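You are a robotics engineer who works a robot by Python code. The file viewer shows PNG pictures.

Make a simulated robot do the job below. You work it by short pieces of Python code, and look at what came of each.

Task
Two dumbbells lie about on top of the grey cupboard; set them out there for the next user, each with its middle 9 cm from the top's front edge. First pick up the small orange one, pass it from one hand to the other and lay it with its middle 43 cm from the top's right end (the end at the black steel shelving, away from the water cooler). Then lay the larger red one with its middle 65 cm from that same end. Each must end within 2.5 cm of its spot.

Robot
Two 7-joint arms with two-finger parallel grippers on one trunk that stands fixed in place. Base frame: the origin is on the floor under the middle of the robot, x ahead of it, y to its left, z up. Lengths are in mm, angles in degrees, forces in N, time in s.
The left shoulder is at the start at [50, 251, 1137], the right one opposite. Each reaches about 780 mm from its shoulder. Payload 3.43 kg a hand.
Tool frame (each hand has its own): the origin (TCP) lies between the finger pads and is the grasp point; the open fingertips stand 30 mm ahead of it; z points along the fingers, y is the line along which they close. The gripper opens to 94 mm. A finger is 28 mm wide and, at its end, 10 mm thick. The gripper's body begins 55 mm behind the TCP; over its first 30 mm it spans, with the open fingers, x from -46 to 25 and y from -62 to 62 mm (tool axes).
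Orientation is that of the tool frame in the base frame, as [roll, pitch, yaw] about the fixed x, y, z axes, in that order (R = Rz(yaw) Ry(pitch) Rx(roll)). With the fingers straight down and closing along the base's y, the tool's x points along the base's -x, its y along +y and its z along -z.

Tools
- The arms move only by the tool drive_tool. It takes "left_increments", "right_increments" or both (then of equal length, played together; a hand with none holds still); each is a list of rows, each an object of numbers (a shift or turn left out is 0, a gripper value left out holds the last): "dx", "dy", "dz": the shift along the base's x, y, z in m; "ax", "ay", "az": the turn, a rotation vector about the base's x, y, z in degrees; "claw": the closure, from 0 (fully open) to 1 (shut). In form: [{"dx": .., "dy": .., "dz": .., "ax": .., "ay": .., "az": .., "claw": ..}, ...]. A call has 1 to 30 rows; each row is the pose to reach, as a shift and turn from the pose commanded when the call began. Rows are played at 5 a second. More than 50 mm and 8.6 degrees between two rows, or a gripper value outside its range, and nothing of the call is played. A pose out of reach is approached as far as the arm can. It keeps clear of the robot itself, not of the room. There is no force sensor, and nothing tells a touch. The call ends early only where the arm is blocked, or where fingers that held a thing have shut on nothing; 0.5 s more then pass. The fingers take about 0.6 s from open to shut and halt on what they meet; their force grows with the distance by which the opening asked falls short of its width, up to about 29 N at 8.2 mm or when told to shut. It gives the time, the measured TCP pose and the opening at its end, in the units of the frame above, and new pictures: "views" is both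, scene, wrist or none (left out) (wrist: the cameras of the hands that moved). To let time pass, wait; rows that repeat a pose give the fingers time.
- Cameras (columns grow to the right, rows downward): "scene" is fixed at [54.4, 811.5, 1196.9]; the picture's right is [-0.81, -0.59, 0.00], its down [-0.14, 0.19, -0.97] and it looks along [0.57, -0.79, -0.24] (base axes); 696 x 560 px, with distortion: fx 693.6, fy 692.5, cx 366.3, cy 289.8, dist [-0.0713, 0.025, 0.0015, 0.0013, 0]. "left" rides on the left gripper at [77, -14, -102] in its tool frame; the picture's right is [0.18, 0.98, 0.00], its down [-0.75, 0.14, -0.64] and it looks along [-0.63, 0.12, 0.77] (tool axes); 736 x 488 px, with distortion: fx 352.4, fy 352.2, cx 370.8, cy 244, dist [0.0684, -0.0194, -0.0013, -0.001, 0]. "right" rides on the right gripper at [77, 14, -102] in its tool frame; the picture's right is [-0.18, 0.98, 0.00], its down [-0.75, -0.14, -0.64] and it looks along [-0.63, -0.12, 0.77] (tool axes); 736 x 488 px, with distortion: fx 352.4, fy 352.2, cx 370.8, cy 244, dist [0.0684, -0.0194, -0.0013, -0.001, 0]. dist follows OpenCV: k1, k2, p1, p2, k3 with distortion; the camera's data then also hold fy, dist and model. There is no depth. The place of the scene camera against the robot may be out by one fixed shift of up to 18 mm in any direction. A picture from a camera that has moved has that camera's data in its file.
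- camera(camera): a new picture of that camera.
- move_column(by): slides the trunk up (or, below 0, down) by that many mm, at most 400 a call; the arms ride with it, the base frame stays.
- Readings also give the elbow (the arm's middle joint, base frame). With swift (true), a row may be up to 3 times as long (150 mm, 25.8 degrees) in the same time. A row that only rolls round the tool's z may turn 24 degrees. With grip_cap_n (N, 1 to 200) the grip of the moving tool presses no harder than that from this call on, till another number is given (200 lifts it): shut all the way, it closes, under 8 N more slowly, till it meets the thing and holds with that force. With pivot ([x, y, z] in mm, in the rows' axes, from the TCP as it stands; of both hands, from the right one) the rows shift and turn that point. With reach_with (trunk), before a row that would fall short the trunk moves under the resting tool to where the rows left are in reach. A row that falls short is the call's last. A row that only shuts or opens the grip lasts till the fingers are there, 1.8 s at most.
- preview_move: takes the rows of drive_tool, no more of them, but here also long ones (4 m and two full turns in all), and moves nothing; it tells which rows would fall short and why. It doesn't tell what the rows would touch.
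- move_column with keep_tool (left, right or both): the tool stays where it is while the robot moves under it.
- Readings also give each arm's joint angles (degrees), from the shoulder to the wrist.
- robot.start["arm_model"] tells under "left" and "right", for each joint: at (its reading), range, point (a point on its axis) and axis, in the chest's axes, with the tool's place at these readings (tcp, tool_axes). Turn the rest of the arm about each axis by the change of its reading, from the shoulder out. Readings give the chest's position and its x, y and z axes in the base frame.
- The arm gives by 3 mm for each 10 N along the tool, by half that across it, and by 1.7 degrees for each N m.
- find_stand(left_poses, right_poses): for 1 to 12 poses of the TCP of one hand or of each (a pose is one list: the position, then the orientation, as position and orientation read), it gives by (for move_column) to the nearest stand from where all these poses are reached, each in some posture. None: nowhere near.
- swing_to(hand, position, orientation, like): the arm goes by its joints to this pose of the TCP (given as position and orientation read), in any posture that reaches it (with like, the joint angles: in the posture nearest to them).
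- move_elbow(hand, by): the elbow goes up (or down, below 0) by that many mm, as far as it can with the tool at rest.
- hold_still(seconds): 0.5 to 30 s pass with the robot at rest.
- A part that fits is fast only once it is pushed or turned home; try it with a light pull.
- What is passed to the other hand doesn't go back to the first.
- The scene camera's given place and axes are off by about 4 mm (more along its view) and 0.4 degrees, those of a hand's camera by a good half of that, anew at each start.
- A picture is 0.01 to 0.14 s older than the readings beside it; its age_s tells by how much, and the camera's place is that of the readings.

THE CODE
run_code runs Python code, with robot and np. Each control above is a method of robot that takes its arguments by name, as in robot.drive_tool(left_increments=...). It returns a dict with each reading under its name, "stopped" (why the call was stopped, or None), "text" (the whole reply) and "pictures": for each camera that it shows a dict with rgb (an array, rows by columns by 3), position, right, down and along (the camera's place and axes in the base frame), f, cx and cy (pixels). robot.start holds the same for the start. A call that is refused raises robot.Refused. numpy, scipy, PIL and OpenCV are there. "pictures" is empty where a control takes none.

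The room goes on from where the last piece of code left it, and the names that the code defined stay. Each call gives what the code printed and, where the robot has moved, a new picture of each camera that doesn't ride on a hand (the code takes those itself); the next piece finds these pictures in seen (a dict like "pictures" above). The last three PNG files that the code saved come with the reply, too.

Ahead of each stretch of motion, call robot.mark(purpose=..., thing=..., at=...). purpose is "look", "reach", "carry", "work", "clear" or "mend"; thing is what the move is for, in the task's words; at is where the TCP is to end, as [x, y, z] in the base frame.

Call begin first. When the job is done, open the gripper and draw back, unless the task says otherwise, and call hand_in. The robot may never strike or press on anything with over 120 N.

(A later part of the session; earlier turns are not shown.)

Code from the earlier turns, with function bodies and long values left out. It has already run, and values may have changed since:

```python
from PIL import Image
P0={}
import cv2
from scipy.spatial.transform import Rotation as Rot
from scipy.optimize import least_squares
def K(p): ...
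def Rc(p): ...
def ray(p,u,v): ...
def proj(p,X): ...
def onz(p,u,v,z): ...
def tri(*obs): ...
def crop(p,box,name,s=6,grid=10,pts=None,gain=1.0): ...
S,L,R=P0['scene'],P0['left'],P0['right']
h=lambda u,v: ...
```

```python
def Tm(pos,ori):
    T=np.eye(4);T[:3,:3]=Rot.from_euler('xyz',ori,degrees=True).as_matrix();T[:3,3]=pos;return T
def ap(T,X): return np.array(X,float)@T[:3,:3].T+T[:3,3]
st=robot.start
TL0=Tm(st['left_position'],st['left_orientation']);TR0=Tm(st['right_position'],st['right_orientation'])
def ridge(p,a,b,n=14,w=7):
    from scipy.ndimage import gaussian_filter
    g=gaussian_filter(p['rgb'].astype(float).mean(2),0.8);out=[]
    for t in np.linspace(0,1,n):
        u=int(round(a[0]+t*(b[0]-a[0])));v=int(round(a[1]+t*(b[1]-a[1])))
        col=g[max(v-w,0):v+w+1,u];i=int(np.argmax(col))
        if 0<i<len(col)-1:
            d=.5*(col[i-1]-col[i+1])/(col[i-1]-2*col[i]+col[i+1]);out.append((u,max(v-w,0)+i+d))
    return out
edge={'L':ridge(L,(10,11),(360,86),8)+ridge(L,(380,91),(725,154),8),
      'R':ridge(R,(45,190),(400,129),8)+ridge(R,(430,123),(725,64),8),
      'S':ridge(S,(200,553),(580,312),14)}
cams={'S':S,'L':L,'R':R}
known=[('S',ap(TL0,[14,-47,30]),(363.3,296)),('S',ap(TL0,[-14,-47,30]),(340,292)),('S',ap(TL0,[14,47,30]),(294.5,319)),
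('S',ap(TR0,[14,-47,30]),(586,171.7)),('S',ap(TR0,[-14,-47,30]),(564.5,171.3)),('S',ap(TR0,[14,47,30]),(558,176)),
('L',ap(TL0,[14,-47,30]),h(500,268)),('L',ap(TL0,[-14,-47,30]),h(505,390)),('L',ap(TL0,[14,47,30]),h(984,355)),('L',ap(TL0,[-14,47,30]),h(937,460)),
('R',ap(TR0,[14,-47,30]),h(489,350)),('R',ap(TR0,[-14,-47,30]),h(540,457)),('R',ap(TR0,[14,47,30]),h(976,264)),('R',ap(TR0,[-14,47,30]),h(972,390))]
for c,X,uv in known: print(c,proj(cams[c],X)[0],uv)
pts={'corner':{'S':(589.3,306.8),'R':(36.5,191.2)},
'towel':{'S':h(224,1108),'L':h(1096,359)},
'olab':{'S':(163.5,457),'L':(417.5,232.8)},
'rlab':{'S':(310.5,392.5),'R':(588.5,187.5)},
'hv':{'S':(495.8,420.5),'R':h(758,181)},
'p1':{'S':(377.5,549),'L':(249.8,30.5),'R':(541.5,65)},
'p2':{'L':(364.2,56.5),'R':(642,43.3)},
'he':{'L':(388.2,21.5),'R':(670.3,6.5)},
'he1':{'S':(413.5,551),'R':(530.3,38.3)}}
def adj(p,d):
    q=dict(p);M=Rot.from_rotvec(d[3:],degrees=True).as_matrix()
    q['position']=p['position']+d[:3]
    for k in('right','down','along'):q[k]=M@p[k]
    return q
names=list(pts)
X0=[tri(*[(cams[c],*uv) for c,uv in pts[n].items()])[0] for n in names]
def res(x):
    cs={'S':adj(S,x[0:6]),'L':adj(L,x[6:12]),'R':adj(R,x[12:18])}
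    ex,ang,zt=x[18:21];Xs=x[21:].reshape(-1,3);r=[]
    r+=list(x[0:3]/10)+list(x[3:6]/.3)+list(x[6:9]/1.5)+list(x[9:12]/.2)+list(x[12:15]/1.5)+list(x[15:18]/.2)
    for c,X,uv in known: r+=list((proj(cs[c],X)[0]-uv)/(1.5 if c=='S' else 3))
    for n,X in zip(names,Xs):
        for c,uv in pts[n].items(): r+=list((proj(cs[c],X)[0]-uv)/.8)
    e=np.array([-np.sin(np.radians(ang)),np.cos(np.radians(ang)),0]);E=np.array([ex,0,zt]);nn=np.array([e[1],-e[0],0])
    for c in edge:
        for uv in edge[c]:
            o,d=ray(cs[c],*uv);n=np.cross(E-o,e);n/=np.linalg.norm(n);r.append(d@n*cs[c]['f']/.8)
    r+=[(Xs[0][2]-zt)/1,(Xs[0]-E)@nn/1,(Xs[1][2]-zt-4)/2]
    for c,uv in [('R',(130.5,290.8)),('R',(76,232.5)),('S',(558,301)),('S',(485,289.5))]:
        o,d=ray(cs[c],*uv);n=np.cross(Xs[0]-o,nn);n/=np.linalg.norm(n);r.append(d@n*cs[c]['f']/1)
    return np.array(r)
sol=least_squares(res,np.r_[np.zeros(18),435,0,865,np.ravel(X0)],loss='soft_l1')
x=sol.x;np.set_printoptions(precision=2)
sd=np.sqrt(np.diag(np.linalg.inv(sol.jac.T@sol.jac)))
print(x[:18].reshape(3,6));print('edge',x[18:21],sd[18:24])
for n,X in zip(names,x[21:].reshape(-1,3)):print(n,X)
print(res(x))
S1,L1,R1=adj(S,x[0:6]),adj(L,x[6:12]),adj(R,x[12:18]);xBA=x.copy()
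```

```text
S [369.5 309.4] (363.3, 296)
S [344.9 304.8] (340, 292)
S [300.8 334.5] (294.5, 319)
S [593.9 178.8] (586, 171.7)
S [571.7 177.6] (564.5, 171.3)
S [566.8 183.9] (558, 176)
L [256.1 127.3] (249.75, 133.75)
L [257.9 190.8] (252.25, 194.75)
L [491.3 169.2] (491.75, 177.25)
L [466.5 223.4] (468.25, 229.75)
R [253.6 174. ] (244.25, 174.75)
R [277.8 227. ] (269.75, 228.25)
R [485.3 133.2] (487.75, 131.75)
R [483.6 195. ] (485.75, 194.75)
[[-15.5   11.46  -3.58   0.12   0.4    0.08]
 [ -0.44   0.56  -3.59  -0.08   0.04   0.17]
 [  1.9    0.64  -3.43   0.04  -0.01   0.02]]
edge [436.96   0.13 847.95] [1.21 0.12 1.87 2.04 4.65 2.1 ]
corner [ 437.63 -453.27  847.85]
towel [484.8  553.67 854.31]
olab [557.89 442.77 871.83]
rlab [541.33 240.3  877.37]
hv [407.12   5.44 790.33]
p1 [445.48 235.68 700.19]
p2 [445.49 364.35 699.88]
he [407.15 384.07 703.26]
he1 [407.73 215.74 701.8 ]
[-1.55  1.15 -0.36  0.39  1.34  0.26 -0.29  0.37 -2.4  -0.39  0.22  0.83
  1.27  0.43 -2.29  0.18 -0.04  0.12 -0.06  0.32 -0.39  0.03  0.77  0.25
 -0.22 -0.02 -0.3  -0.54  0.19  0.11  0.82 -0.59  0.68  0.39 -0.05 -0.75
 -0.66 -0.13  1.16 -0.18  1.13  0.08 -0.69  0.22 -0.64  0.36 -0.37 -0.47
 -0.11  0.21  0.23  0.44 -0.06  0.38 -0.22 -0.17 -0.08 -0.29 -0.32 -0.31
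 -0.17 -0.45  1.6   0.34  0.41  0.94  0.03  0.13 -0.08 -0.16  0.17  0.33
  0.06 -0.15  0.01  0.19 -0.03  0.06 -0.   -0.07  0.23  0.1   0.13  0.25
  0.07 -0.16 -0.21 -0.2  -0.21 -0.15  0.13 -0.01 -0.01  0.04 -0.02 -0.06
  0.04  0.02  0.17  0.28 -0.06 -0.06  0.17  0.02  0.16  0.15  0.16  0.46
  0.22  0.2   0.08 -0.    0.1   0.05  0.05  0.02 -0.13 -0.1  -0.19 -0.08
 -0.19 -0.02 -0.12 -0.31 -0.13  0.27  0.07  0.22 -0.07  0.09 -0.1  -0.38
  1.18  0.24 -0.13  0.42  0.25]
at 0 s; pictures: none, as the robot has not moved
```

```python
kn=[(c,(TL0 if i in(0,1,2,6,7,8,9) else TR0),np.sign(ap(np.linalg.inv(TL0 if i in(0,1,2,6,7,8,9) else TR0),X)),uv) for i,(c,X,uv) in enumerate(known)]
def res2(y):
    global known
    g=y[:3];known=[(c,ap(T,s*g),uv) for c,T,s,uv in kn]
    return np.r_[res(y[3:]),(g-[14,47,30])/[1,1.5,1.5]]
sol=least_squares(res2,np.r_[14,47,30,xBA],loss='soft_l1');x=sol.x[3:]
print(sol.x[:3],sol.cost);print(x[:18].reshape(3,6));print('edge',x[18:21])
for n,X in zip(names,x[21:].reshape(-1,3)):print(n,X)
S1,L1,R1=adj(S,x[0:6]),adj(L,x[6:12]),adj(R,x[12:18]);xBA=x.copy();ZT=x[20]
def redmask(p):
    a=p['rgb'].astype(float);return ((a[...,0]-a[...,1])/(a.sum(2)+20))
def contour(p,box,thr=0.12):
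    m=cv2.resize(redmask(p),None,fx=4,fy=4,interpolation=cv2.INTER_CUBIC)>thr
    mm=np.zeros_like(m);mm[box[1]*4:box[3]*4,box[0]*4:box[2]*4]=1
    cs,_=cv2.findContours((m&mm).astype(np.uint8),cv2.RETR_EXTERNAL,cv2.CHAIN_APPROX_NONE)
    c=max(cs,key=cv2.contourArea)[:,0].astype(float);return ((c+.5)/4-.5)[::8]
def parts(g):
    Lh,hl,af,rh,ch=g   # half length, head length, across flats, handle radius, chamfer
    out=[];a=np.radians(np.arange(0,360,60));rr=3.5
    def hexr(af):
        Rv=(af/2-rr)/np.cos(np.pi/6)
        return np.array([[Rv*np.cos(t)+rr*np.cos(t+q),Rv*np.sin(t)+rr*np.sin(t+q)] for t in a for q in(-.52,0,.52)])
    b=np.radians(np.arange(0,360,15));circ=np.c_[np.cos(b),np.sin(b)]
    for s in(1,-1):
        P=[]
        for xx,sec in[(Lh,circ*(af/2-ch*.6)),(Lh-ch,hexr(af)),(Lh-hl+ch,hexr(af)),(Lh-hl,circ*(af/2-ch*.6))]:
            P.append(np.c_[np.full(len(sec),s*xx),sec])
        out.append(np.vstack(P))
    out.append(np.vstack([np.c_[np.full(len(b),s*(Lh-hl)),circ*rh] for s in(1,-1)]))
    return out
def sil_res(p,C,T,g):
    hs=[cv2.convexHull(proj(p,ap(T,P)).astype(np.float32)) for P in parts(g)]
    return np.array([max(cv2.pointPolygonTest(H,(float(u),float(v)),True) for H in hs) for u,v in C])
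def sil_pts(p,T,g):
    out=[]
    for P in parts(g):
        H=cv2.convexHull(proj(p,ap(T,P)).astype(np.float32))[:,0]
        for a,b in zip(H,np.roll(H,1,0)): out+=list(np.linspace(a,b,max(2,int(np.linalg.norm(a-b)/1.5))))
    return out
cS=contour(S,(70,380,190,485));cL=contour(L,(340,210,445,320));cL=cL[cL[:,1]<306+(cL[:,0]-350)*.11];cR=contour(R,(668,160,736,282));cR=cR[cR[:,0]<733]
def f(y):
    T=Tm([y[0],y[1],y[2]],[0,0,y[3]]);return np.concatenate([sil_res(p,C,T,y[4:]) for p,C in[(S1,cS),(L1,cL),(R1,cR)]])
so=least_squares(f,[635,428,872,-10,78,35,43,12,5],diff_step=1e-4,loss='soft_l1',x_scale=1);print('orange',so.x,np.std(so.fun))
rS=contour(S,(180,340,322,420),.16);rS=rS[~((rS[:,0]<192)&(rS[:,1]<362))];rS=rS[rS[:,0]<318]
rR=contour(R,(570,170,625,220));rR=rR[(rR[:,1]-180)<(rR[:,0]-581)*1.05-1]
rL=contour(L,(210,240,270,305));rL=rL[(rL[:,0]>239)&(rL[:,1]<294)]
def f2(y):
    T=Tm([y[0],y[1],y[2]],[0,0,y[3]]);return np.concatenate([sil_res(p,C,T,y[4:]) for p,C in[(S1,rS),(L1,rL),(R1,rR)]])
sr=least_squares(f2,[625,265,878,17,88,45,54,14,6],diff_step=1e-4,loss='soft_l1');print('red',sr.x,np.std(sr.fun))
To=Tm(so.x[:3],[0,0,so.x[3]]);Tr=Tm(sr.x[:3],[0,0,sr.x[3]]);go=so.x[4:];gr=sr.x[4:]
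crop(S,(60,330,340,490),'a.png',5,gain=1.5,pts=sil_pts(S1,To,go)+sil_pts(S1,Tr,gr))
crop(L,(180,170,480,350),'b.png',4,gain=1.5,pts=sil_pts(L1,To,go)+sil_pts(L1,Tr,gr))
crop(R,(540,150,736,300),'c.png',6,gain=1.5,pts=sil_pts(R1,To,go)+sil_pts(R1,Tr,gr))
```

```text
[13.77 48.09 27.83] 9.189417216783335
[[-15.02  11.44  -1.77   0.08   0.39   0.04]
 [ -0.95   0.37  -0.7   -0.06   0.04   0.18]
 [  1.46   0.96  -0.6    0.02  -0.01   0.03]]
edge [436.59   0.14 850.68]
corner [ 437.32 -453.36  850.58]
towel [484.3  553.73 857.05]
olab [557.53 442.8  874.42]
rlab [540.91 240.55 880.03]
hv [406.78   5.62 793.01]
p1 [445.07 235.78 703.04]
p2 [444.99 364.34 702.88]
he [406.65 384.05 706.27]
he1 [407.4  215.95 704.6 ]
orange [638.35 428.41 875.23  -9.91  81.01  34.44  44.31  12.72   4.23] 0.5435407831396315
red [632.71 249.03 880.1    4.95  89.06  39.88  54.21  14.38   3.59] 1.4529848317384702
at 0 s; pictures: a.png, b.png, c.png
```

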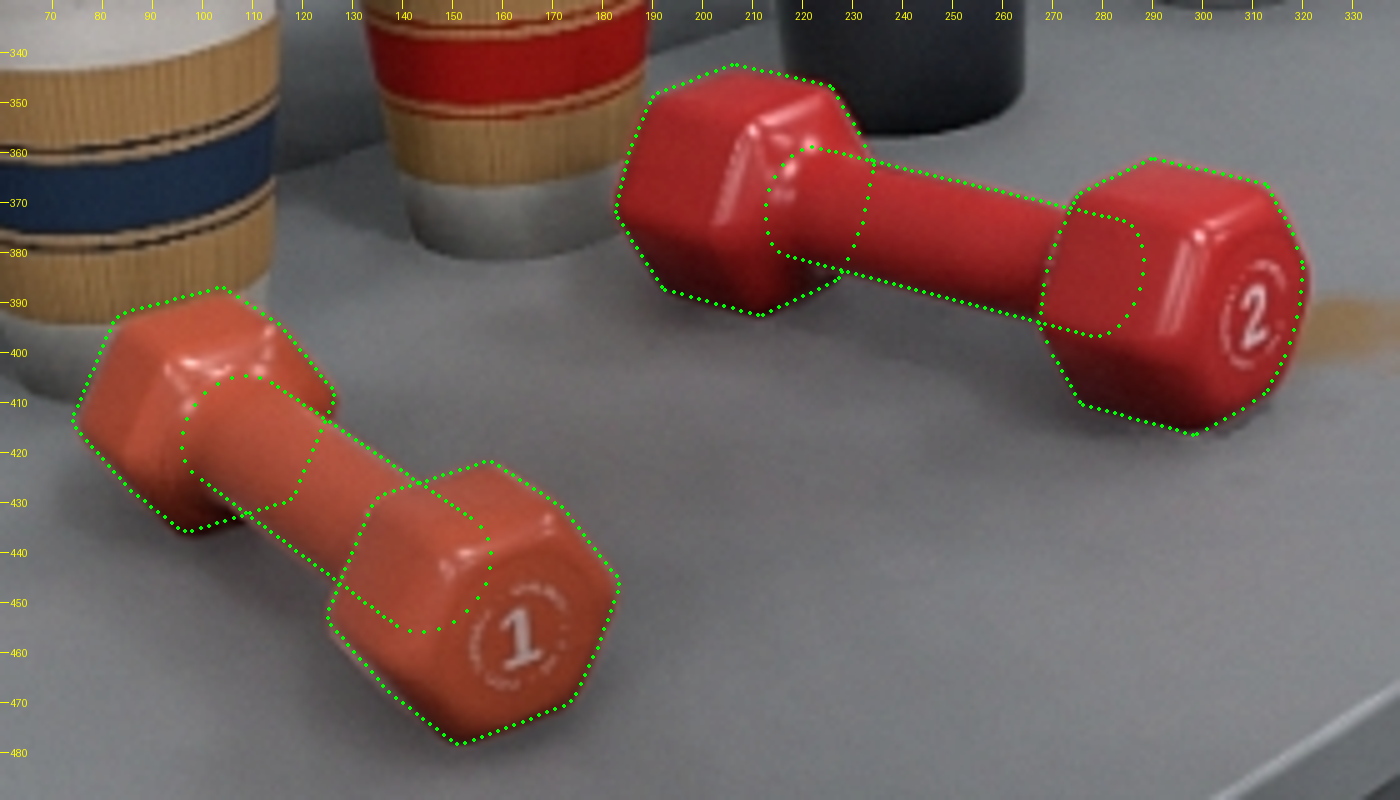

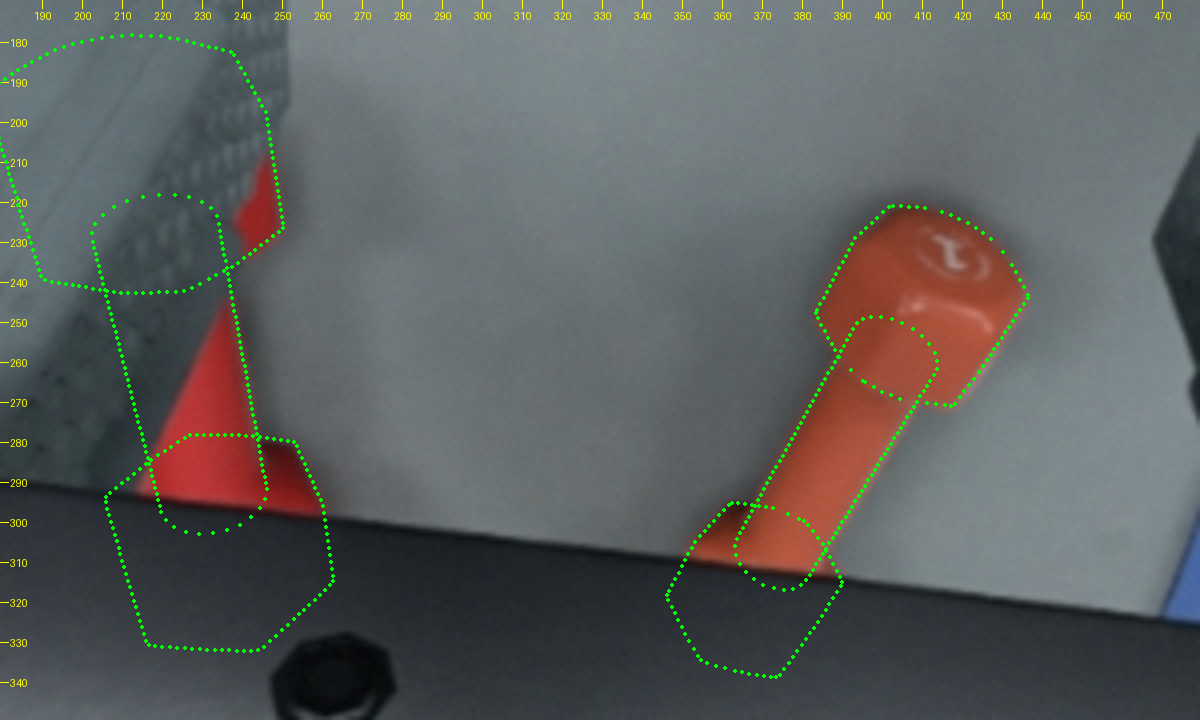

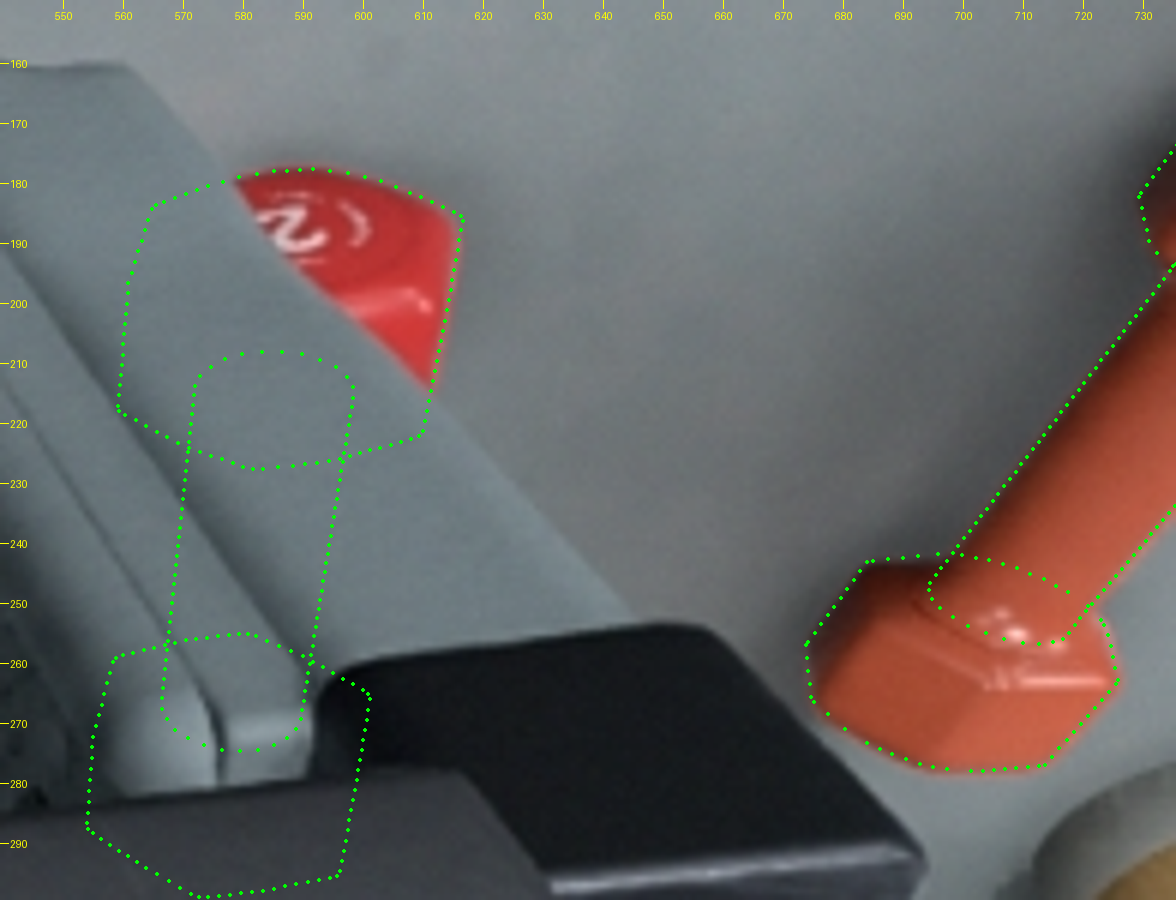

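```python
np.set_printoptions(precision=1)
ZT=852
for n,uv in dict(cup_blue=(85,409),cup_red=(162,381),shaker=(240,356),timer=(305,331),fan_front=(432,317),fan_l=(375,303),fan_r=(485,304),back=(120,363)).items(): print(n,onz(S1,*uv,ZT))
print('fan base R',onz(R1,*h(608,610),ZT+8),onz(R1,*h(525,527),ZT+4))
for uv in [(492,165),(410,170),(450,88),(445,240)]:
    o,d=ray(S1,*uv);print('fan cage ray',uv,[o+d*(yy-o[1])/d[1] for yy in(-150,-260,-380)])
Rd=np.diag([-1.,1,-1])
def rot(ax,a): return Rot.from_euler(ax,a,degrees=True).as_matrix()
def mk(Rm,p):
    T=np.eye(4);T[:3,:3]=Rm;T[:3,3]=p;return T
def grasp(off,tilt,zc,roll=0):
    # tool pose in the dumbbell's frame
    Rm=rot('x',roll)@rot('y',-tilt)@Rd;return mk(Rm,np.array([off,0,0])-zc*Rm[:,2])
def pose(T): return [round(float(v),1) for v in np.r_[T[:3,3],Rot.from_matrix(T[:3,:3]).as_euler('xyz',degrees=True)]]
def back(T,d): return T@mk(np.eye(3),[0,0,-d])
def sh(T,v):
    U=T.copy();U[:3,3]+=v;return U
def row(T0,T,claw=None):
    d=(T[:3,3]-T0[:3,3])/1000;a=Rot.from_matrix(T[:3,:3]@T0[:3,:3].T).as_rotvec(degrees=True)
    r=dict(zip(['dx','dy','dz','ax','ay','az'],map(float,np.r_[d,a])))
    if claw is not None:r['claw']=float(claw)
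    return r
cmd={'left':TL0.copy(),'right':TR0.copy()}
GL=grasp(-17,15,15);GR=grasp(18,3,14,120)
Lg=To@GL
print('roll sign check',(rot('x',-60)@Rd)[:,2])
Hd=mk(rot('x',-60),[520,70,1000])
Lh=Hd@GL;Rh=Hd@GR
Od=mk(rot('x',-120),[526.3,-23.2,875]);Rp=Od@GR
GRed=grasp(0,15,12);Lr=Tr@GRed;Lrp=mk(np.eye(3),[525.7,196.8,880])@GRed
for n,T in dict(Lg=Lg,Lh=Lh,Rh=Rh,Rp=Rp,Lr=Lr,Lrp=Lrp).items():print(n,pose(T))
r=robot.preview_move(left_increments=[row(TL0,T) for T in[back(Lg,80),Lg,sh(Lg,[-10,0,80]),sh(Lh,[0,120,0])]]);print(r['text'])
r=robot.preview_move(right_increments=[row(TR0,T) for T in[back(Rh,80),Rh,sh(Rp,[0,0,50]),Rp,sh(Rp,[-30,-40,150])]]);print(r['text'])
r=robot.preview_move(left_increments=[row(TL0,T) for T in[back(Lg,80),Lg,sh(Lg,[-10,0,80]),Lh,Lh,back(Lh,80),back(Lr,80),Lr,Lrp]],right_increments=[row(TR0,T) for T in[TR0,TR0,TR0,back(Rh,80),Rh,Rh,Rp,sh(Rp,[-60,-60,150]),sh(Rp,[-60,-60,150])]]);print(r)
```

```text
cup_blue [769.9 395.9 852. ]
cup_red [770.4 279.  852. ]
shaker [759.9 144.3 852. ]
timer [764.3  -8.3 852. ]
fan_front [ 638.4 -206.8  852. ]
fan_l [ 775.  -224.6  852. ]
fan_r [ 602.8 -344.7  852. ]
back [876.6 270.9 852. ]
fan base R [ 711.  -180.4  860. ] [ 607.9 -215.7  856. ]
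fan cage ray (492, 165) [array([ 507.7, -150. , 1128.2]), array([ 560.6, -260. , 1120.6]), array([ 618.4, -380. , 1112.4])]
fan cage ray (410, 170) [array([ 654.6, -150. , 1113.6]), array([ 724.1, -260. , 1104.4]), array([ 800. , -380. , 1094.3])]
fan cage ray (450, 88) [array([ 584.3, -150. , 1243.2]), array([ 645.9, -260. , 1248.6]), array([ 713.1, -380. , 1254.5])]
fan cage ray (445, 240) [array([ 585.1, -150. , 1004.3]), array([ 646.8, -260. ,  982.7]), array([ 714.1, -380. ,  959.2])]
roll sign check [ 0.  -0.9 -0.5]
Lg [617.8, 432.0, 889.7, -180.0, 15.0, 170.1]
Lh [499.1, 82.5, 1007.2, -119.1, 7.4, -166.9]
Rh [537.3, 57.9, 1007.0, 120.0, 1.5, 177.4]
Rp [543.6, -23.2, 889.0, 180.0, 3.0, 180.0]
Lr [629.6, 248.8, 891.7, 180.0, 15.0, -175.0]
Lrp [522.6, 196.8, 891.6, 180.0, 15.0, 180.0]
left hand would fall short: row 2, 3, 4 (row 2: joint 1, 2 at its end (1 is at the shoulder); short by 49.0 mm and 0.0 degrees; another posture of the arm reaches the last pose; with reach_with the robot looks for a place from which the rows are in reach)
every row is in reach
{'stopped': None, 'text': 'left hand would fall short: row 2, 3, 4, 5, 7, 8, 9 (row 2: joint 1, 2 at its end (1 is at the shoulder); short by 49.0 mm and 0.0 degrees; another posture of the arm reaches the last pose; with reach_with the robot looks for a place from which the rows are in reach)', 'left hand would fall short': 'row 2, 3, 4, 5, 7, 8, 9 (row 2: joint 1, 2 at its end (1 is at the shoulder); short by 49.0 mm and 0.0 degrees; another posture of the arm reaches the last pose; with reach_with the robot looks for a place from which the rows are in reach)', 'pictures': {}}
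at 0 s; pictures: scene
```

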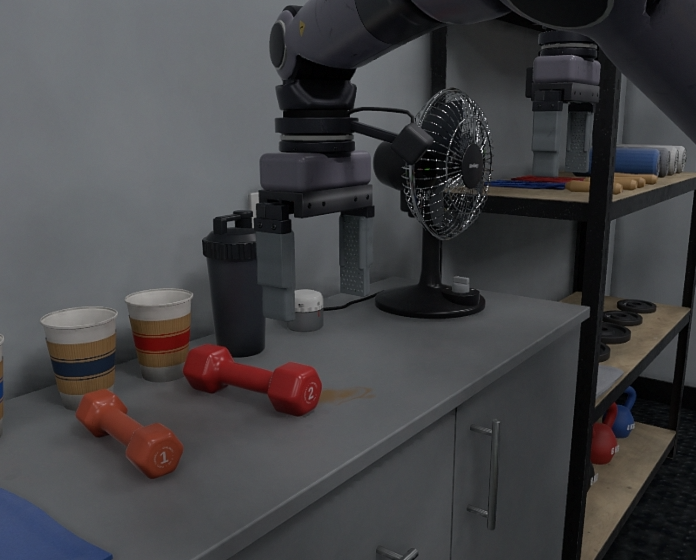

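```python
AM=st['arm_model'];CH=np.array(st['chest position'])
def fk(hand,q,full=False,ch=None):
    m=AM[hand];T=np.eye(4);P=[]
    for i in range(7):
        a=np.array(m['axis'][i]);a=a/np.linalg.norm(a);p=np.array(m['point'][i]);P.append(ap(T,p))
        M=Rot.from_rotvec(a*np.radians(q[i]-m['at'][i])).as_matrix();T=T@mk(M,p-M@p)
    E=T@mk(Rot.from_matrix(np.array(m['tool_axes']).T).as_matrix(),m['tcp']);c=CH if ch is None else ch
    E=sh(E,c)
    return (E,np.array(P)+c) if full else E
def ik(hand,T,q0,w=0.01,ch=None):
    rg=np.array(AM[hand]['range'])
    def f(q):
        E=fk(hand,q,ch=ch);return np.r_[E[:3,3]-T[:3,3],3*Rot.from_matrix(E[:3,:3]@T[:3,:3].T).as_rotvec(degrees=True),w*(q-q0)]
    s=least_squares(f,np.clip(q0,rg[:,0]+1,rg[:,1]-1),bounds=(rg[:,0],rg[:,1]));return s.x,np.linalg.norm(s.fun[:6])
qL0=np.array(st['left_joint angles']);qR0=np.array(st['right_joint angles'])
Lpre=back(Lg,100)
for q0 in([100,45,-90,60,100,-80,20],[120,40,-120,60,120,-80,20],[85,45,-70,60,80,-80,20],[70,40,-50,60,60,-80,20]):
    q,e=ik('left',Lpre,np.array(q0,float));print(q,round(e,2),'elbow',fk('left',q,True)[1][3])
    for t in np.linspace(0,1,7):
        E,P=fk('left',qL0+t*(q-qL0),True);print('   ',pose(E),P[3])
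for n,T in dict(Lg=Lg,Lh=Lh,Lr=Lr,Lrp=Lrp).items():
    q,e=ik('left',T,np.array([90,45,-80,60,90,-70,20.]));print(n,q,round(e,2),fk('left',q,True)[1][3])
    for dz in(0,-100,-200):
        q,e=ik('left',T,qL0,ch=CH+[0,0,dz]);print('     same branch',dz,q,round(e,2))
for n,T in dict(Rpre=back(Rh,80),Rh=Rh,Rp=Rp).items():
    q,e=ik('right',T,qR0);print(n,q,round(e,2),fk('right',q,True)[1][[3,5]])
```

```text
[ 96.2  50.  -94.5  58.2  93.7 -77.3  -1.8] 0.0 elbow [ 256.2  466.1 1157.3]
    [422.1, 366.3, 1061.6, -180.0, -0.1, -179.9] [ 161.1  484.3 1286.2]
    [406.9, 491.6, 1070.9, -174.7, 7.2, -164.3] [  91.2  522.1 1254.4]
    [388.0, 561.4, 1025.8, -166.1, 8.5, -154.8] [  59.5  544.  1192.5]
    [404.8, 565.4, 958.7, -159.1, 7.0, -154.3] [  75.5  548.3 1129.1]
    [458.4, 522.2, 915.0, -157.2, 7.3, -162.1] [ 130.4  535.2 1093.1]
    [527.2, 467.8, 921.0, -163.5, 10.8, -175.2] [ 200.3  506.8 1102.2]
    [592.3, 436.5, 986.3, 180.0, 15.0, 170.1] [ 256.2  466.1 1157.3]
[ 110.2   46.8 -123.1   58.2  112.4  -67.4   -4.2] 0.0 elbow [ 257.1  456.4 1200.9]
    [422.1, 366.3, 1061.6, -180.0, -0.1, -179.9] [ 161.1  484.3 1286.2]
    [400.3, 492.8, 1058.8, -171.6, 5.5, -162.1] [  86.1  523.9 1251.9]
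    [382.8, 548.8, 997.7, -160.0, 4.7, -152.7] [  56.5  545.5 1184.5]
    [407.9, 530.0, 923.2, -151.4, 2.3, -153.9] [  81.6  547.4 1120.9]
    [465.4, 471.5, 884.3, -149.9, 3.4, -163.5] [ 145.7  530.8 1095.3]
    [531.0, 427.3, 900.5, -159.0, 8.7, -176.8] [ 215.9  499.  1124.3]
    [592.3, 436.5, 986.3, 180.0, 15.0, 170.1] [ 257.1  456.4 1200.9]
[ 84.9  49.1 -72.4  58.2  80.4 -84.9  -2.2] 0.0 elbow [ 259.4  463.6 1124.1]
    [422.1, 366.3, 1061.6, -180.0, -0.1, -179.9] [ 161.1  484.3 1286.2]
    [411.4, 490.1, 1077.8, -176.5, 8.3, -166.0] [  94.9  521.9 1253.5]
    [392.7, 566.4, 1042.3, -169.8, 10.8, -157.0] [  63.3  543.8 1192.9]
    [404.6, 582.7, 980.4, -163.9, 10.0, -155.7] [  75.6  548.3 1128.6]
    [454.3, 548.9, 934.1, -161.8, 9.8, -162.3] [ 126.   535.3 1086.2]
    [524.0, 490.7, 932.5, -166.4, 12.0, -174.7] [ 195.6  506.2 1083.2]
    [592.3, 436.5, 986.3, 180.0, 15.0, 170.1] [ 259.4  463.6 1124.1]
[ 74.8  45.4 -50.7  58.2  66.3 -92.5  -4.5] 0.0 elbow [ 266.2  452.1 1091.3]
    [422.1, 366.3, 1061.6, -180.0, -0.1, -179.9] [ 161.1  484.3 1286.2]
    [415.4, 489.6, 1083.8, -178.0, 9.4, -167.8] [  97.5  522.8 1250.5]
    [397.1, 571.3, 1055.5, -172.8, 13.1, -159.3] [  66.7  544.5 1188.2]
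    [405.4, 596.7, 997.3, -167.8, 12.8, -157.4] [  77.8  547.8 1121.3]
    [451.7, 569.5, 948.5, -165.8, 12.1, -162.9] [ 126.6  532.5 1073.1]
    [521.8, 508.3, 940.5, -169.0, 13.1, -174.6] [ 196.9  499.8 1061.1]
    [592.3, 436.5, 986.3, 180.0, 15.0, 170.1] [ 266.2  452.1 1091.3]
Lg [ 81.1  42.1 -85.2  45.2  88.1 -69.6  -7.3] 0.0 [ 282.1  435.8 1102.1]
     same branch 0 [-66.  147.   16.6  61.  150.5 -37.8 -16.7] 23.81
     same branch -100 [-66.  145.3  34.6  46.7 137.  -62.6 -14.2] 0.01
     same branch -200 [-62.3 147.   46.4  36.2 129.  -79.  -14.8] 0.01
Lh [ 72.1  47.1 -73.5 101.5 107.7 -39.7  48.1] 0.0 [ 258.3  456.1 1075.4]
     same branch 0 [-66.  138.5  52.7 103.2 164.  -18.   12. ] 9.61
     same branch -100 [-62.4 134.9  65.  100.7 150.6 -29.9  31.6] 0.0
     same branch -200 [-50.8 138.3  65.8  93.2 156.1 -40.4  37.2] 0.0
Lr [ 83.8  27.3 -90.8  57.   78.4 -71.7  36.7] 0.0 [ 322.5  369.8 1106.6]
     same branch 0 [-66.  147.   39.5  82.  105.3 -36.8  45.1] 58.51
     same branch -100 [-66.  147.   55.2  73.7 105.3 -57.6  40. ] 31.53
     same branch -200 [-66.  147.   72.8  66.6 100.4 -75.7  36.7] 28.08
Lrp [ 82.4  38.5 -90.9  93.4  71.1 -76.4  57.3] 0.0 [ 293.6  420.8 1103.8]
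     same branch 0 [-66.  147.   45.2  98.5  92.2 -45.6  61.8] 19.36
     same branch -100 [-61.2 147.   56.5  94.1 100.9 -63.9  55.2] 0.0
     same branch -200 [-54.5 147.   64.3  88.2 108.  -77.   49.3] 0.01
Rpre [  77.6   27.3  -69.1   78.5  -63.4   56.5 -139.1] 0.0 [[ 318.5 -371.3 1085. ]
 [ 523.1 -175.6 1141.7]]
Rh [  75.5   16.6  -72.5   71.2  -67.3   50.6 -139.5] 0.0 [[ 333.3 -317.8 1069.4]
 [ 527.3 -106.5 1101.8]]
Rp [  90.5    1.1 -104.8   55.3  -83.5   76.4 -126.3] 0.0 [[ 348.4 -237.6 1134.4]
 [ 533.6  -23.3 1078.7]]
at 0 s; pictures: none, as the robot has not moved
```

```python
print('bottle',onz(L1,*h(1390,735),ZT),'cup3',onz(S1,0,438,ZT))
out=[]
for xx in(500,540,570):
  for zz in(1030,1060,1090):
    for tl in(15,25):
      T=mk(rot('z',-9.9)@rot('y',-tl)@Rd,[xx,432+(617.8-xx)*.05,zz])
      for q0 in([100,45,-90,60,100,-80,20],[85,45,-65,60,80,-80,20],[70,40,-40,60,60,-80,20]):
        q,e=ik('left',T,np.array(q0,float))
        Pp=np.array([fk('left',qL0+t*(q-qL0))[:3,3] for t in np.linspace(0,1,21)])
        ln=np.linalg.norm(np.diff(Pp,axis=0),axis=1).sum()
        print(xx,zz,tl,q,round(e,1),'minz',round(Pp[:,2].min()),'sink',round(min(zz,1062)-Pp[:,2].min()),'maxy',round(Pp[:,1].max()),'len',round(ln),round(ln+np.linalg.norm(T[:3,3]-Lg[:3,3])))
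```

```text
bottle [749.5 936.  852. ] cup3 [774.2 500.  852. ]
500 1030 15 [102.5  68.2 -92.1  86.9  91.8 -84.8   9. ] 0.0 minz 986 sink 44 maxy 539 len 404 587
500 1030 15 [ 83.4  66.8 -66.5  86.9  84.  -92.5   8.7] 0.0 minz 998 sink 32 maxy 540 len 387 570
500 1030 15 [  65.8   60.9  -40.1   86.9   73.5 -102.2    6.8] 0.0 minz 1005 sink 25 maxy 542 len 379 562
500 1030 25 [100.6  74.5 -90.6  94.7  89.  -74.7  10.8] 0.0 minz 998 sink 32 maxy 535 len 378 561
500 1030 25 [ 80.1  73.2 -65.5  94.7  83.8 -80.6  10.5] 0.0 minz 1009 sink 21 maxy 532 len 354 537
500 1030 25 [ 59.2  67.6 -37.2  94.7  75.7 -89.7   8.8] 0.0 minz 1016 sink 14 maxy 528 len 333 516
500 1060 15 [105.5  66.9 -90.8  85.   92.7 -89.1   8.5] 0.0 minz 1002 sink 58 maxy 539 len 406 613
500 1060 15 [ 87.   65.3 -65.3  85.   84.3 -97.    8.3] 0.0 minz 1015 sink 45 maxy 541 len 390 597
500 1060 15 [  70.5   59.4  -39.7   85.    73.3 -106.7    6.4] 0.0 minz 1023 sink 37 maxy 545 len 384 592
500 1060 25 [103.6  73.3 -88.9  93.1  90.3 -79.3  10.4] 0.0 minz 1017 sink 43 maxy 535 len 377 584
500 1060 25 [ 83.5  71.8 -63.7  93.1  84.4 -85.6  10.1] 0.0 minz 1028 sink 32 maxy 532 len 354 561
500 1060 25 [ 63.8  65.7 -36.1  93.   75.6 -95.1   8.4] 0.0 minz 1035 sink 25 maxy 530 len 337 544
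500 1090 15 [108.7  65.2 -89.8  82.5  93.6 -93.2   7.9] 0.0 minz 1017 sink 45 maxy 540 len 413 645
500 1090 15 [  90.8   63.4  -64.4   82.5   84.5 -101.3    7.8] 0.0 minz 1030 sink 32 maxy 543 len 398 630
500 1090 15 [  75.4   57.5  -39.6   82.5   72.8 -111.1    5.7] 0.0 minz 1038 sink 24 maxy 548 len 395 628
500 1090 25 [106.7  71.7 -87.4  90.8  91.4 -83.7   9.8] 0.0 minz 1032 sink 30 maxy 535 len 381 613
500 1090 25 [ 87.1  69.9 -62.1  90.8  84.8 -90.5   9.6] 0.0 minz 1044 sink 18 maxy 534 len 359 591
500 1090 25 [  68.8   63.5  -35.5   90.8   75.2 -100.3    7.9] 0.0 minz 1052 sink 10 maxy 533 len 346 579
540 1030 15 [102.   60.4 -93.1  75.5  92.5 -83.6   5.3] 0.0 minz 968 sink 62 maxy 550 len 463 623
540 1030 15 [ 85.3  58.9 -67.5  75.5  81.4 -92.3   4.8] 0.0 minz 982 sink 48 maxy 557 len 453 613
540 1030 15 [  71.    53.3  -42.5   75.4   68.3 -102.     2.2] 0.0 minz 990 sink 40 maxy 565 len 455 615
540 1030 25 [100.1  66.9 -91.4  84.4  89.8 -73.5   8. ] 0.0 minz 983 sink 47 maxy 546 len 429 589
540 1030 25 [ 81.4  65.4 -65.5  84.4  81.4 -81.4   7.4] 0.0 minz 996 sink 34 maxy 548 len 413 573
540 1030 25 [ 64.2  59.1 -38.7  84.4  70.3 -91.5   4.8] 0.0 minz 1003 sink 27 maxy 550 len 406 566
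540 1060 15 [105.1  59.1 -92.2  73.5  93.2 -87.5   4.7] 0.0 minz 982 sink 78 maxy 551 len 467 655
540 1060 15 [ 89.   57.5 -66.8  73.5  81.6 -96.3   4.3] 0.0 minz 998 sink 62 maxy 559 len 458 645
540 1060 15 [  75.5   52.   -42.5   73.5   68.1 -105.8    1.6] 0.0 minz 1006 sink 54 maxy 568 len 462 649
540 1060 25 [103.2  65.8 -90.1  82.8  90.7 -77.7   7.4] 0.0 minz 1000 sink 60 maxy 546 len 431 618
540 1060 25 [ 84.9  64.1 -64.3  82.8  81.7 -85.8   6.9] 0.0 minz 1013 sink 47 maxy 549 len 415 603
540 1060 25 [ 68.8  57.7 -38.3  82.8  70.2 -95.9   4.4] 0.0 minz 1021 sink 39 maxy 552 len 411 598
540 1090 15 [108.2  57.4 -91.5  70.8  93.8 -91.3   3.8] 0.0 minz 995 sink 67 maxy 552 len 477 692
540 1090 15 [  92.9   55.8  -66.3   70.8   81.5 -100.1    3.4] 0.0 minz 1011 sink 51 maxy 562 len 468 683
540 1090 15 [  80.2   50.3  -42.6   70.7   67.5 -109.4    0.8] 0.0 minz 1020 sink 42 maxy 572 len 474 689
540 1090 25 [106.3  64.3 -89.   80.5  91.5 -81.8   6.7] 0.0 minz 1014 sink 48 maxy 547 len 437 652
540 1090 25 [ 88.7  62.3 -63.4  80.5  81.9 -90.2   6.3] 0.0 minz 1028 sink 34 maxy 551 len 423 638
540 1090 25 [  73.7   56.   -38.3   80.5   69.8 -100.1    3.8] 0.0 minz 1036 sink 26 maxy 555 len 421 636
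570 1030 15 [101.3  54.  -93.6  65.4  93.3 -82.8   1.6] 0.0 minz 950 sink 80 maxy 560 len 516 664
570 1030 15 [ 87.1  52.6 -68.4  65.4  79.8 -91.7   1. ] 0.0 minz 966 sink 64 maxy 572 len 510 658
570 1030 15 [  75.1   47.5  -44.4   65.4   64.9 -100.8   -1.9] 0.0 minz 976 sink 54 maxy 584 len 518 667
570 1030 25 [ 99.6  61.  -91.8  75.7  90.7 -72.7   5.1] 0.0 minz 969 sink 61 maxy 555 len 474 623
570 1030 25 [ 82.8  59.4 -65.9  75.7  79.8 -81.4   4.3] 0.0 minz 984 sink 46 maxy 561 len 464 612
570 1030 25 [ 68.3  53.3 -40.4  75.7  67.  -91.4   1.4] 0.0 minz 992 sink 38 maxy 568 len 465 613
570 1060 15 [104.4  52.7 -93.   63.2  93.8 -86.5   0.8] 0.0 minz 964 sink 96 maxy 562 len 523 700
570 1060 15 [ 90.8  51.3 -68.   63.2  79.8 -95.3   0.3] 0.0 minz 980 sink 80 maxy 574 len 517 694
570 1060 15 [  79.5   46.3  -44.5   63.2   64.5 -104.1   -2.6] 0.0 minz 991 sink 69 maxy 587 len 527 704
570 1060 25 [102.8  59.9 -90.8  74.   91.4 -76.7   4.4] 0.0 minz 985 sink 75 maxy 555 len 478 655
570 1060 25 [ 86.5  58.1 -65.1  74.   80.1 -85.5   3.8] 0.0 minz 1000 sink 60 maxy 562 len 468 645
570 1060 25 [ 72.7  52.1 -40.3  74.   66.8 -95.2   0.9] 0.0 minz 1009 sink 51 maxy 570 len 471 647
570 1090 15 [107.5  50.9 -92.5  60.2  94.2 -90.1  -0.3] 0.0 minz 975 sink 87 maxy 564 len 536 742
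570 1090 15 [ 94.7  49.5 -67.9  60.2  79.6 -98.7  -0.8] 0.0 minz 993 sink 69 maxy 578 len 530 736
570 1090 15 [  84.1   44.7  -44.8   60.2   63.8 -107.2   -3.6] 0.0 minz 1003 sink 59 maxy 591 len 541 747
570 1090 25 [105.9  58.4 -89.9  71.5  92.1 -80.6   3.6] 0.0 minz 998 sink 64 maxy 556 len 486 692
570 1090 25 [ 90.3  56.5 -64.6  71.5  80.1 -89.4   3. ] 0.0 minz 1014 sink 48 maxy 565 len 477 683
570 1090 25 [ 77.5  50.6 -40.5  71.5  66.4 -98.9   0.2] 0.0 minz 1023 sink 39 maxy 574 len 482 688
at 0 s; pictures: none, as the robot has not moved
```

```python
T1=mk(rot('z',-9.9)@rot('y',-25)@Rd,[520,438,1020])
q,e=ik('left',T1,np.array([85,45,-65,60,80,-80,20.]))
Pp=np.array([fk('left',qL0+t*(q-qL0))[:3,3] for t in np.linspace(0,1,21)]);print(q,Pp.min(0),Pp.max(0))
robot.mark(purpose='reach',thing='small orange dumbbell',at=pose(Lg)[:3])
r=robot.swing_to(hand='left',position=pose(T1)[:3],orientation=pose(T1)[3:],like=[float(v) for v in q]);print(r['text'])
last=r;cmd['left']=Tm(pose(T1)[:3],pose(T1)[3:])
def meas(r,hd): return Tm(r[hd+'_position'],r[hd+'_orientation'])
def fixcam(p,hd):
    p0,d=(L,xBA[6:12]) if hd=='left' else (R,xBA[12:18])
    M=Rc(p)@Rc(p0).T;return adj(p,np.r_[M@d[:3],M@d[3:]])
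def snap(c):
    p=robot.camera(camera=c)['pictures'][c];return adj(p,xBA[:6]) if c=='scene' else fixcam(p,c)
La=snap('left')
crop(La,(0,0,736,488),'a.png',2,grid=50,gain=1.3,pts=sil_pts(La,To,go)[::3]+sil_pts(La,Tr,gr)[::3])
T0=cmd['left']
print(robot.preview_move(left_increments=[row(T0,T) for T in[back(Lg,80),Lg,sh(Lg,[-10,0,80]),Lh,Lh,back(Lh,80),back(Lr,80),Lr,Lrp]],right_increments=[row(TR0,T) for T in[TR0,TR0,TR0,back(Rh,80),Rh,Rh,Rp,sh(Rp,[-60,-60,150]),sh(Rp,[-160,-60,150])]])['text'])
```

```text
[ 79.5  69.7 -65.9  90.   82.4 -79.5   9. ] [388.8 366.3 996.2] [ 520.   540.2 1078.9]
time_s: 4.0
left_position: [519.3, 437.5, 1019.8]
left_orientation: [180.0, 24.9, 170.2]
left_grip_width: 93.9
left_joint angles: [77.8, 69.4, -63.4, 90.0, 81.6, -80.4, 9.1]
left_elbow: [171.8, 524.1, 1118.4]
right_position: [340.6, 5.9, 1161.3]
right_orientation: [180.0, 0.0, 180.0]
right_grip_width: 94.0
right_joint angles: [120.1, 8.1, -82.7, 89.6, -59.7, 100.5, -93.7]
right_elbow: [302.6, -274.6, 1287.0]
trunk travel left (down, up): [-352.0, 79.0]
chest position: [-0.2, -0.4, 1135.6]
chest axes: [[1.0, 0.0, 0.0], [0.0, 1.0, 0.0], [0.0, 0.0, 1.0]]
every row is in reach
at 4 s; pictures: scene, a.png
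```

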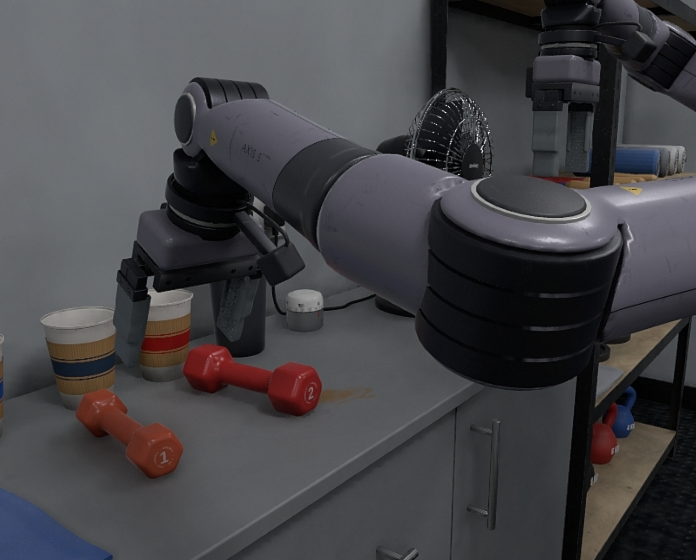

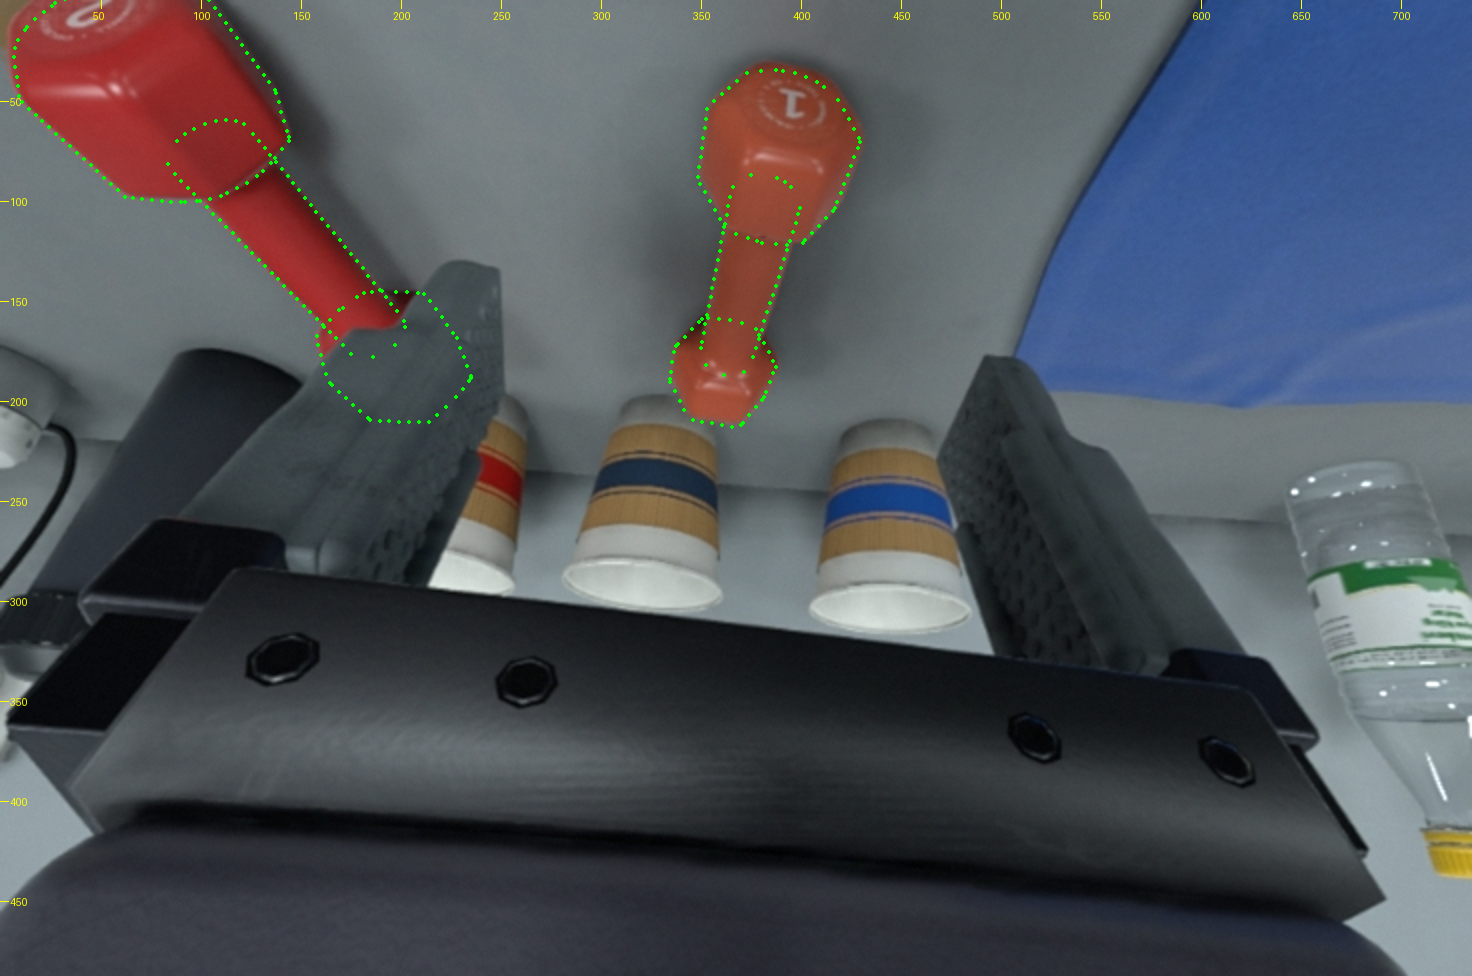

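```python
cLa=contour(La,(325,20,440,216),.2);cLa=cLa[cLa[:,1]<205]
def f(y):
    T=Tm(y[:3],[0,0,y[3]]);return np.concatenate([w*sil_res(p,C,T,y[4:]) for p,C,w in[(S1,cS,.7),(L1,cL,1),(R1,cR,.7),(La,cLa,1)]])
so=least_squares(f,so.x,diff_step=1e-4,loss='soft_l1');print('orange',so.x,np.std(so.fun))
print('label',tri((La,395,51.5),(L1,417.5,232.8),(S1,163.5,457)))
rLa=contour(La,(0,0,210,150));rLa=rLa[(rLa[:,1]>8)&(rLa[:,1]<140)&(rLa[:,0]>8)]
def f2(y):
    T=Tm(y[:3],[0,0,y[3]]);return np.concatenate([sil_res(p,C,T,y[4:]) for p,C in[(S1,rS),(R1,rR),(La,rLa)]])
sr=least_squares(f2,sr.x,diff_step=1e-4,loss='soft_l1');print('red',sr.x,np.std(sr.fun))
To=Tm(so.x[:3],[0,0,so.x[3]]);Tr=Tm(sr.x[:3],[0,0,sr.x[3]]);go=so.x[4:];gr=sr.x[4:]
def lerp(A,B,t):
    return mk(Rot.from_rotvec(t*Rot.from_matrix(B[:3,:3]@A[:3,:3].T).as_rotvec()).as_matrix()@A[:3,:3],A[:3,3]+t*(B[:3,3]-A[:3,3]))
def bez(Ts,t):
    while len(Ts)>1:Ts=[lerp(a,b,t) for a,b in zip(Ts,Ts[1:])]
    return Ts[0]
def ease(t): return .5-.5*np.cos(np.pi*np.clip(t,0,1))
def path(Ts,n): return [bez(Ts,ease((i+1)/n)) for i in range(n)]
def steps(T0,Ps):
    A=[T0]+Ps;return round(max(np.linalg.norm(b[:3,3]-a[:3,3]) for a,b in zip(A,A[1:])),1),round(max(np.degrees(Rot.from_matrix(b[:3,:3]@a[:3,:3].T).magnitude()) for a,b in zip(A,A[1:])),1)
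def drive(left=None,right=None,lc=None,rc=None,preview=False,**kw):
    a={}
    for hd,Ps,c in(('left',left,lc),('right',right,rc)):
        if Ps is None:continue
        cs=c if isinstance(c,(list,np.ndarray)) else [c]*len(Ps)
        a[hd+'_increments']=[row(cmd[hd],T,k) for T,k in zip(Ps,cs)];print(hd,'max step',steps(cmd[hd],Ps))
    if preview:
        print(robot.preview_move(**a)['text']);return
    global last
    r=robot.drive_tool(**a,**kw);last=r
    for hd,Ps in(('left',left),('right',right)):
        if Ps is not None: cmd[hd]=Ps[-1];print(hd,'asked',pose(Ps[-1]))
    print(r['text'],'\nstopped:',r['stopped']);return r
Lg=To@GL;print(pose(Lg))
assert np.linalg.norm(Lg[:3,3]-[617.8,432,889.7])<4
robot.mark(purpose='reach',thing='small orange dumbbell',at=pose(Lg)[:3])
drive(left=path([cmd['left'],back(Lg,95),back(Lg,50),Lg],10),lc=list(np.linspace(.03,.25,10)))
Lb=snap('left');Sb=snap('scene')
crop(Lb,(0,0,736,488),'a.png',2,grid=50,gain=1.3,pts=sil_pts(Lb,To,go)[::3])
crop(Sb,(30,330,230,500),'b.png',6,gain=1.5)
```

```text
orange [637.8 428.8 874.7  -9.9  82.9  36.8  42.7  11.9   5.4] 1.1479243050991252
label (array([556.9, 443. , 874.4]), [0.9, 0.8, 0.1])
red [632.8 249.5 880.2   5.5  82.   28.1  53.7  14.4  -1.4] 1.5958407820470235
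[617.3, 432.4, 889.2, 180.0, 15.0, 170.1]
left max step (np.float64(25.3), np.float64(2.4))
left asked [617.3, 432.4, 889.2, 180.0, 15.0, 170.1]
time_s: 6.8
left_position: [617.3, 430.5, 889.0]
left_orientation: [180.0, 15.0, 170.0]
left_grip_width: 69.9
left_joint angles: [74.0, 40.9, -67.3, 45.5, 75.1, -75.2, -8.1]
left_elbow: [278.6, 431.4, 1080.0]
right_position: [340.6, 6.0, 1161.1]
right_orientation: [180.0, 0.0, 180.0]
right_grip_width: 94.0
right_joint angles: [120.1, 8.1, -82.7, 89.7, -59.8, 100.5, -93.7]
right_elbow: [302.6, -274.6, 1287.0]
left joints allow a turn about the tool's z of: [160.0, -180.0]
trunk travel left (down, up): [-352.0, 79.0]
chest position: [-0.2, -0.4, 1135.6]
chest axes: [[1.0, 0.0, 0.0], [0.0, 1.0, 0.0], [0.0, 0.0, 1.0]] 
stopped: None
at 7 s; pictures: scene, a.png, b.png
```

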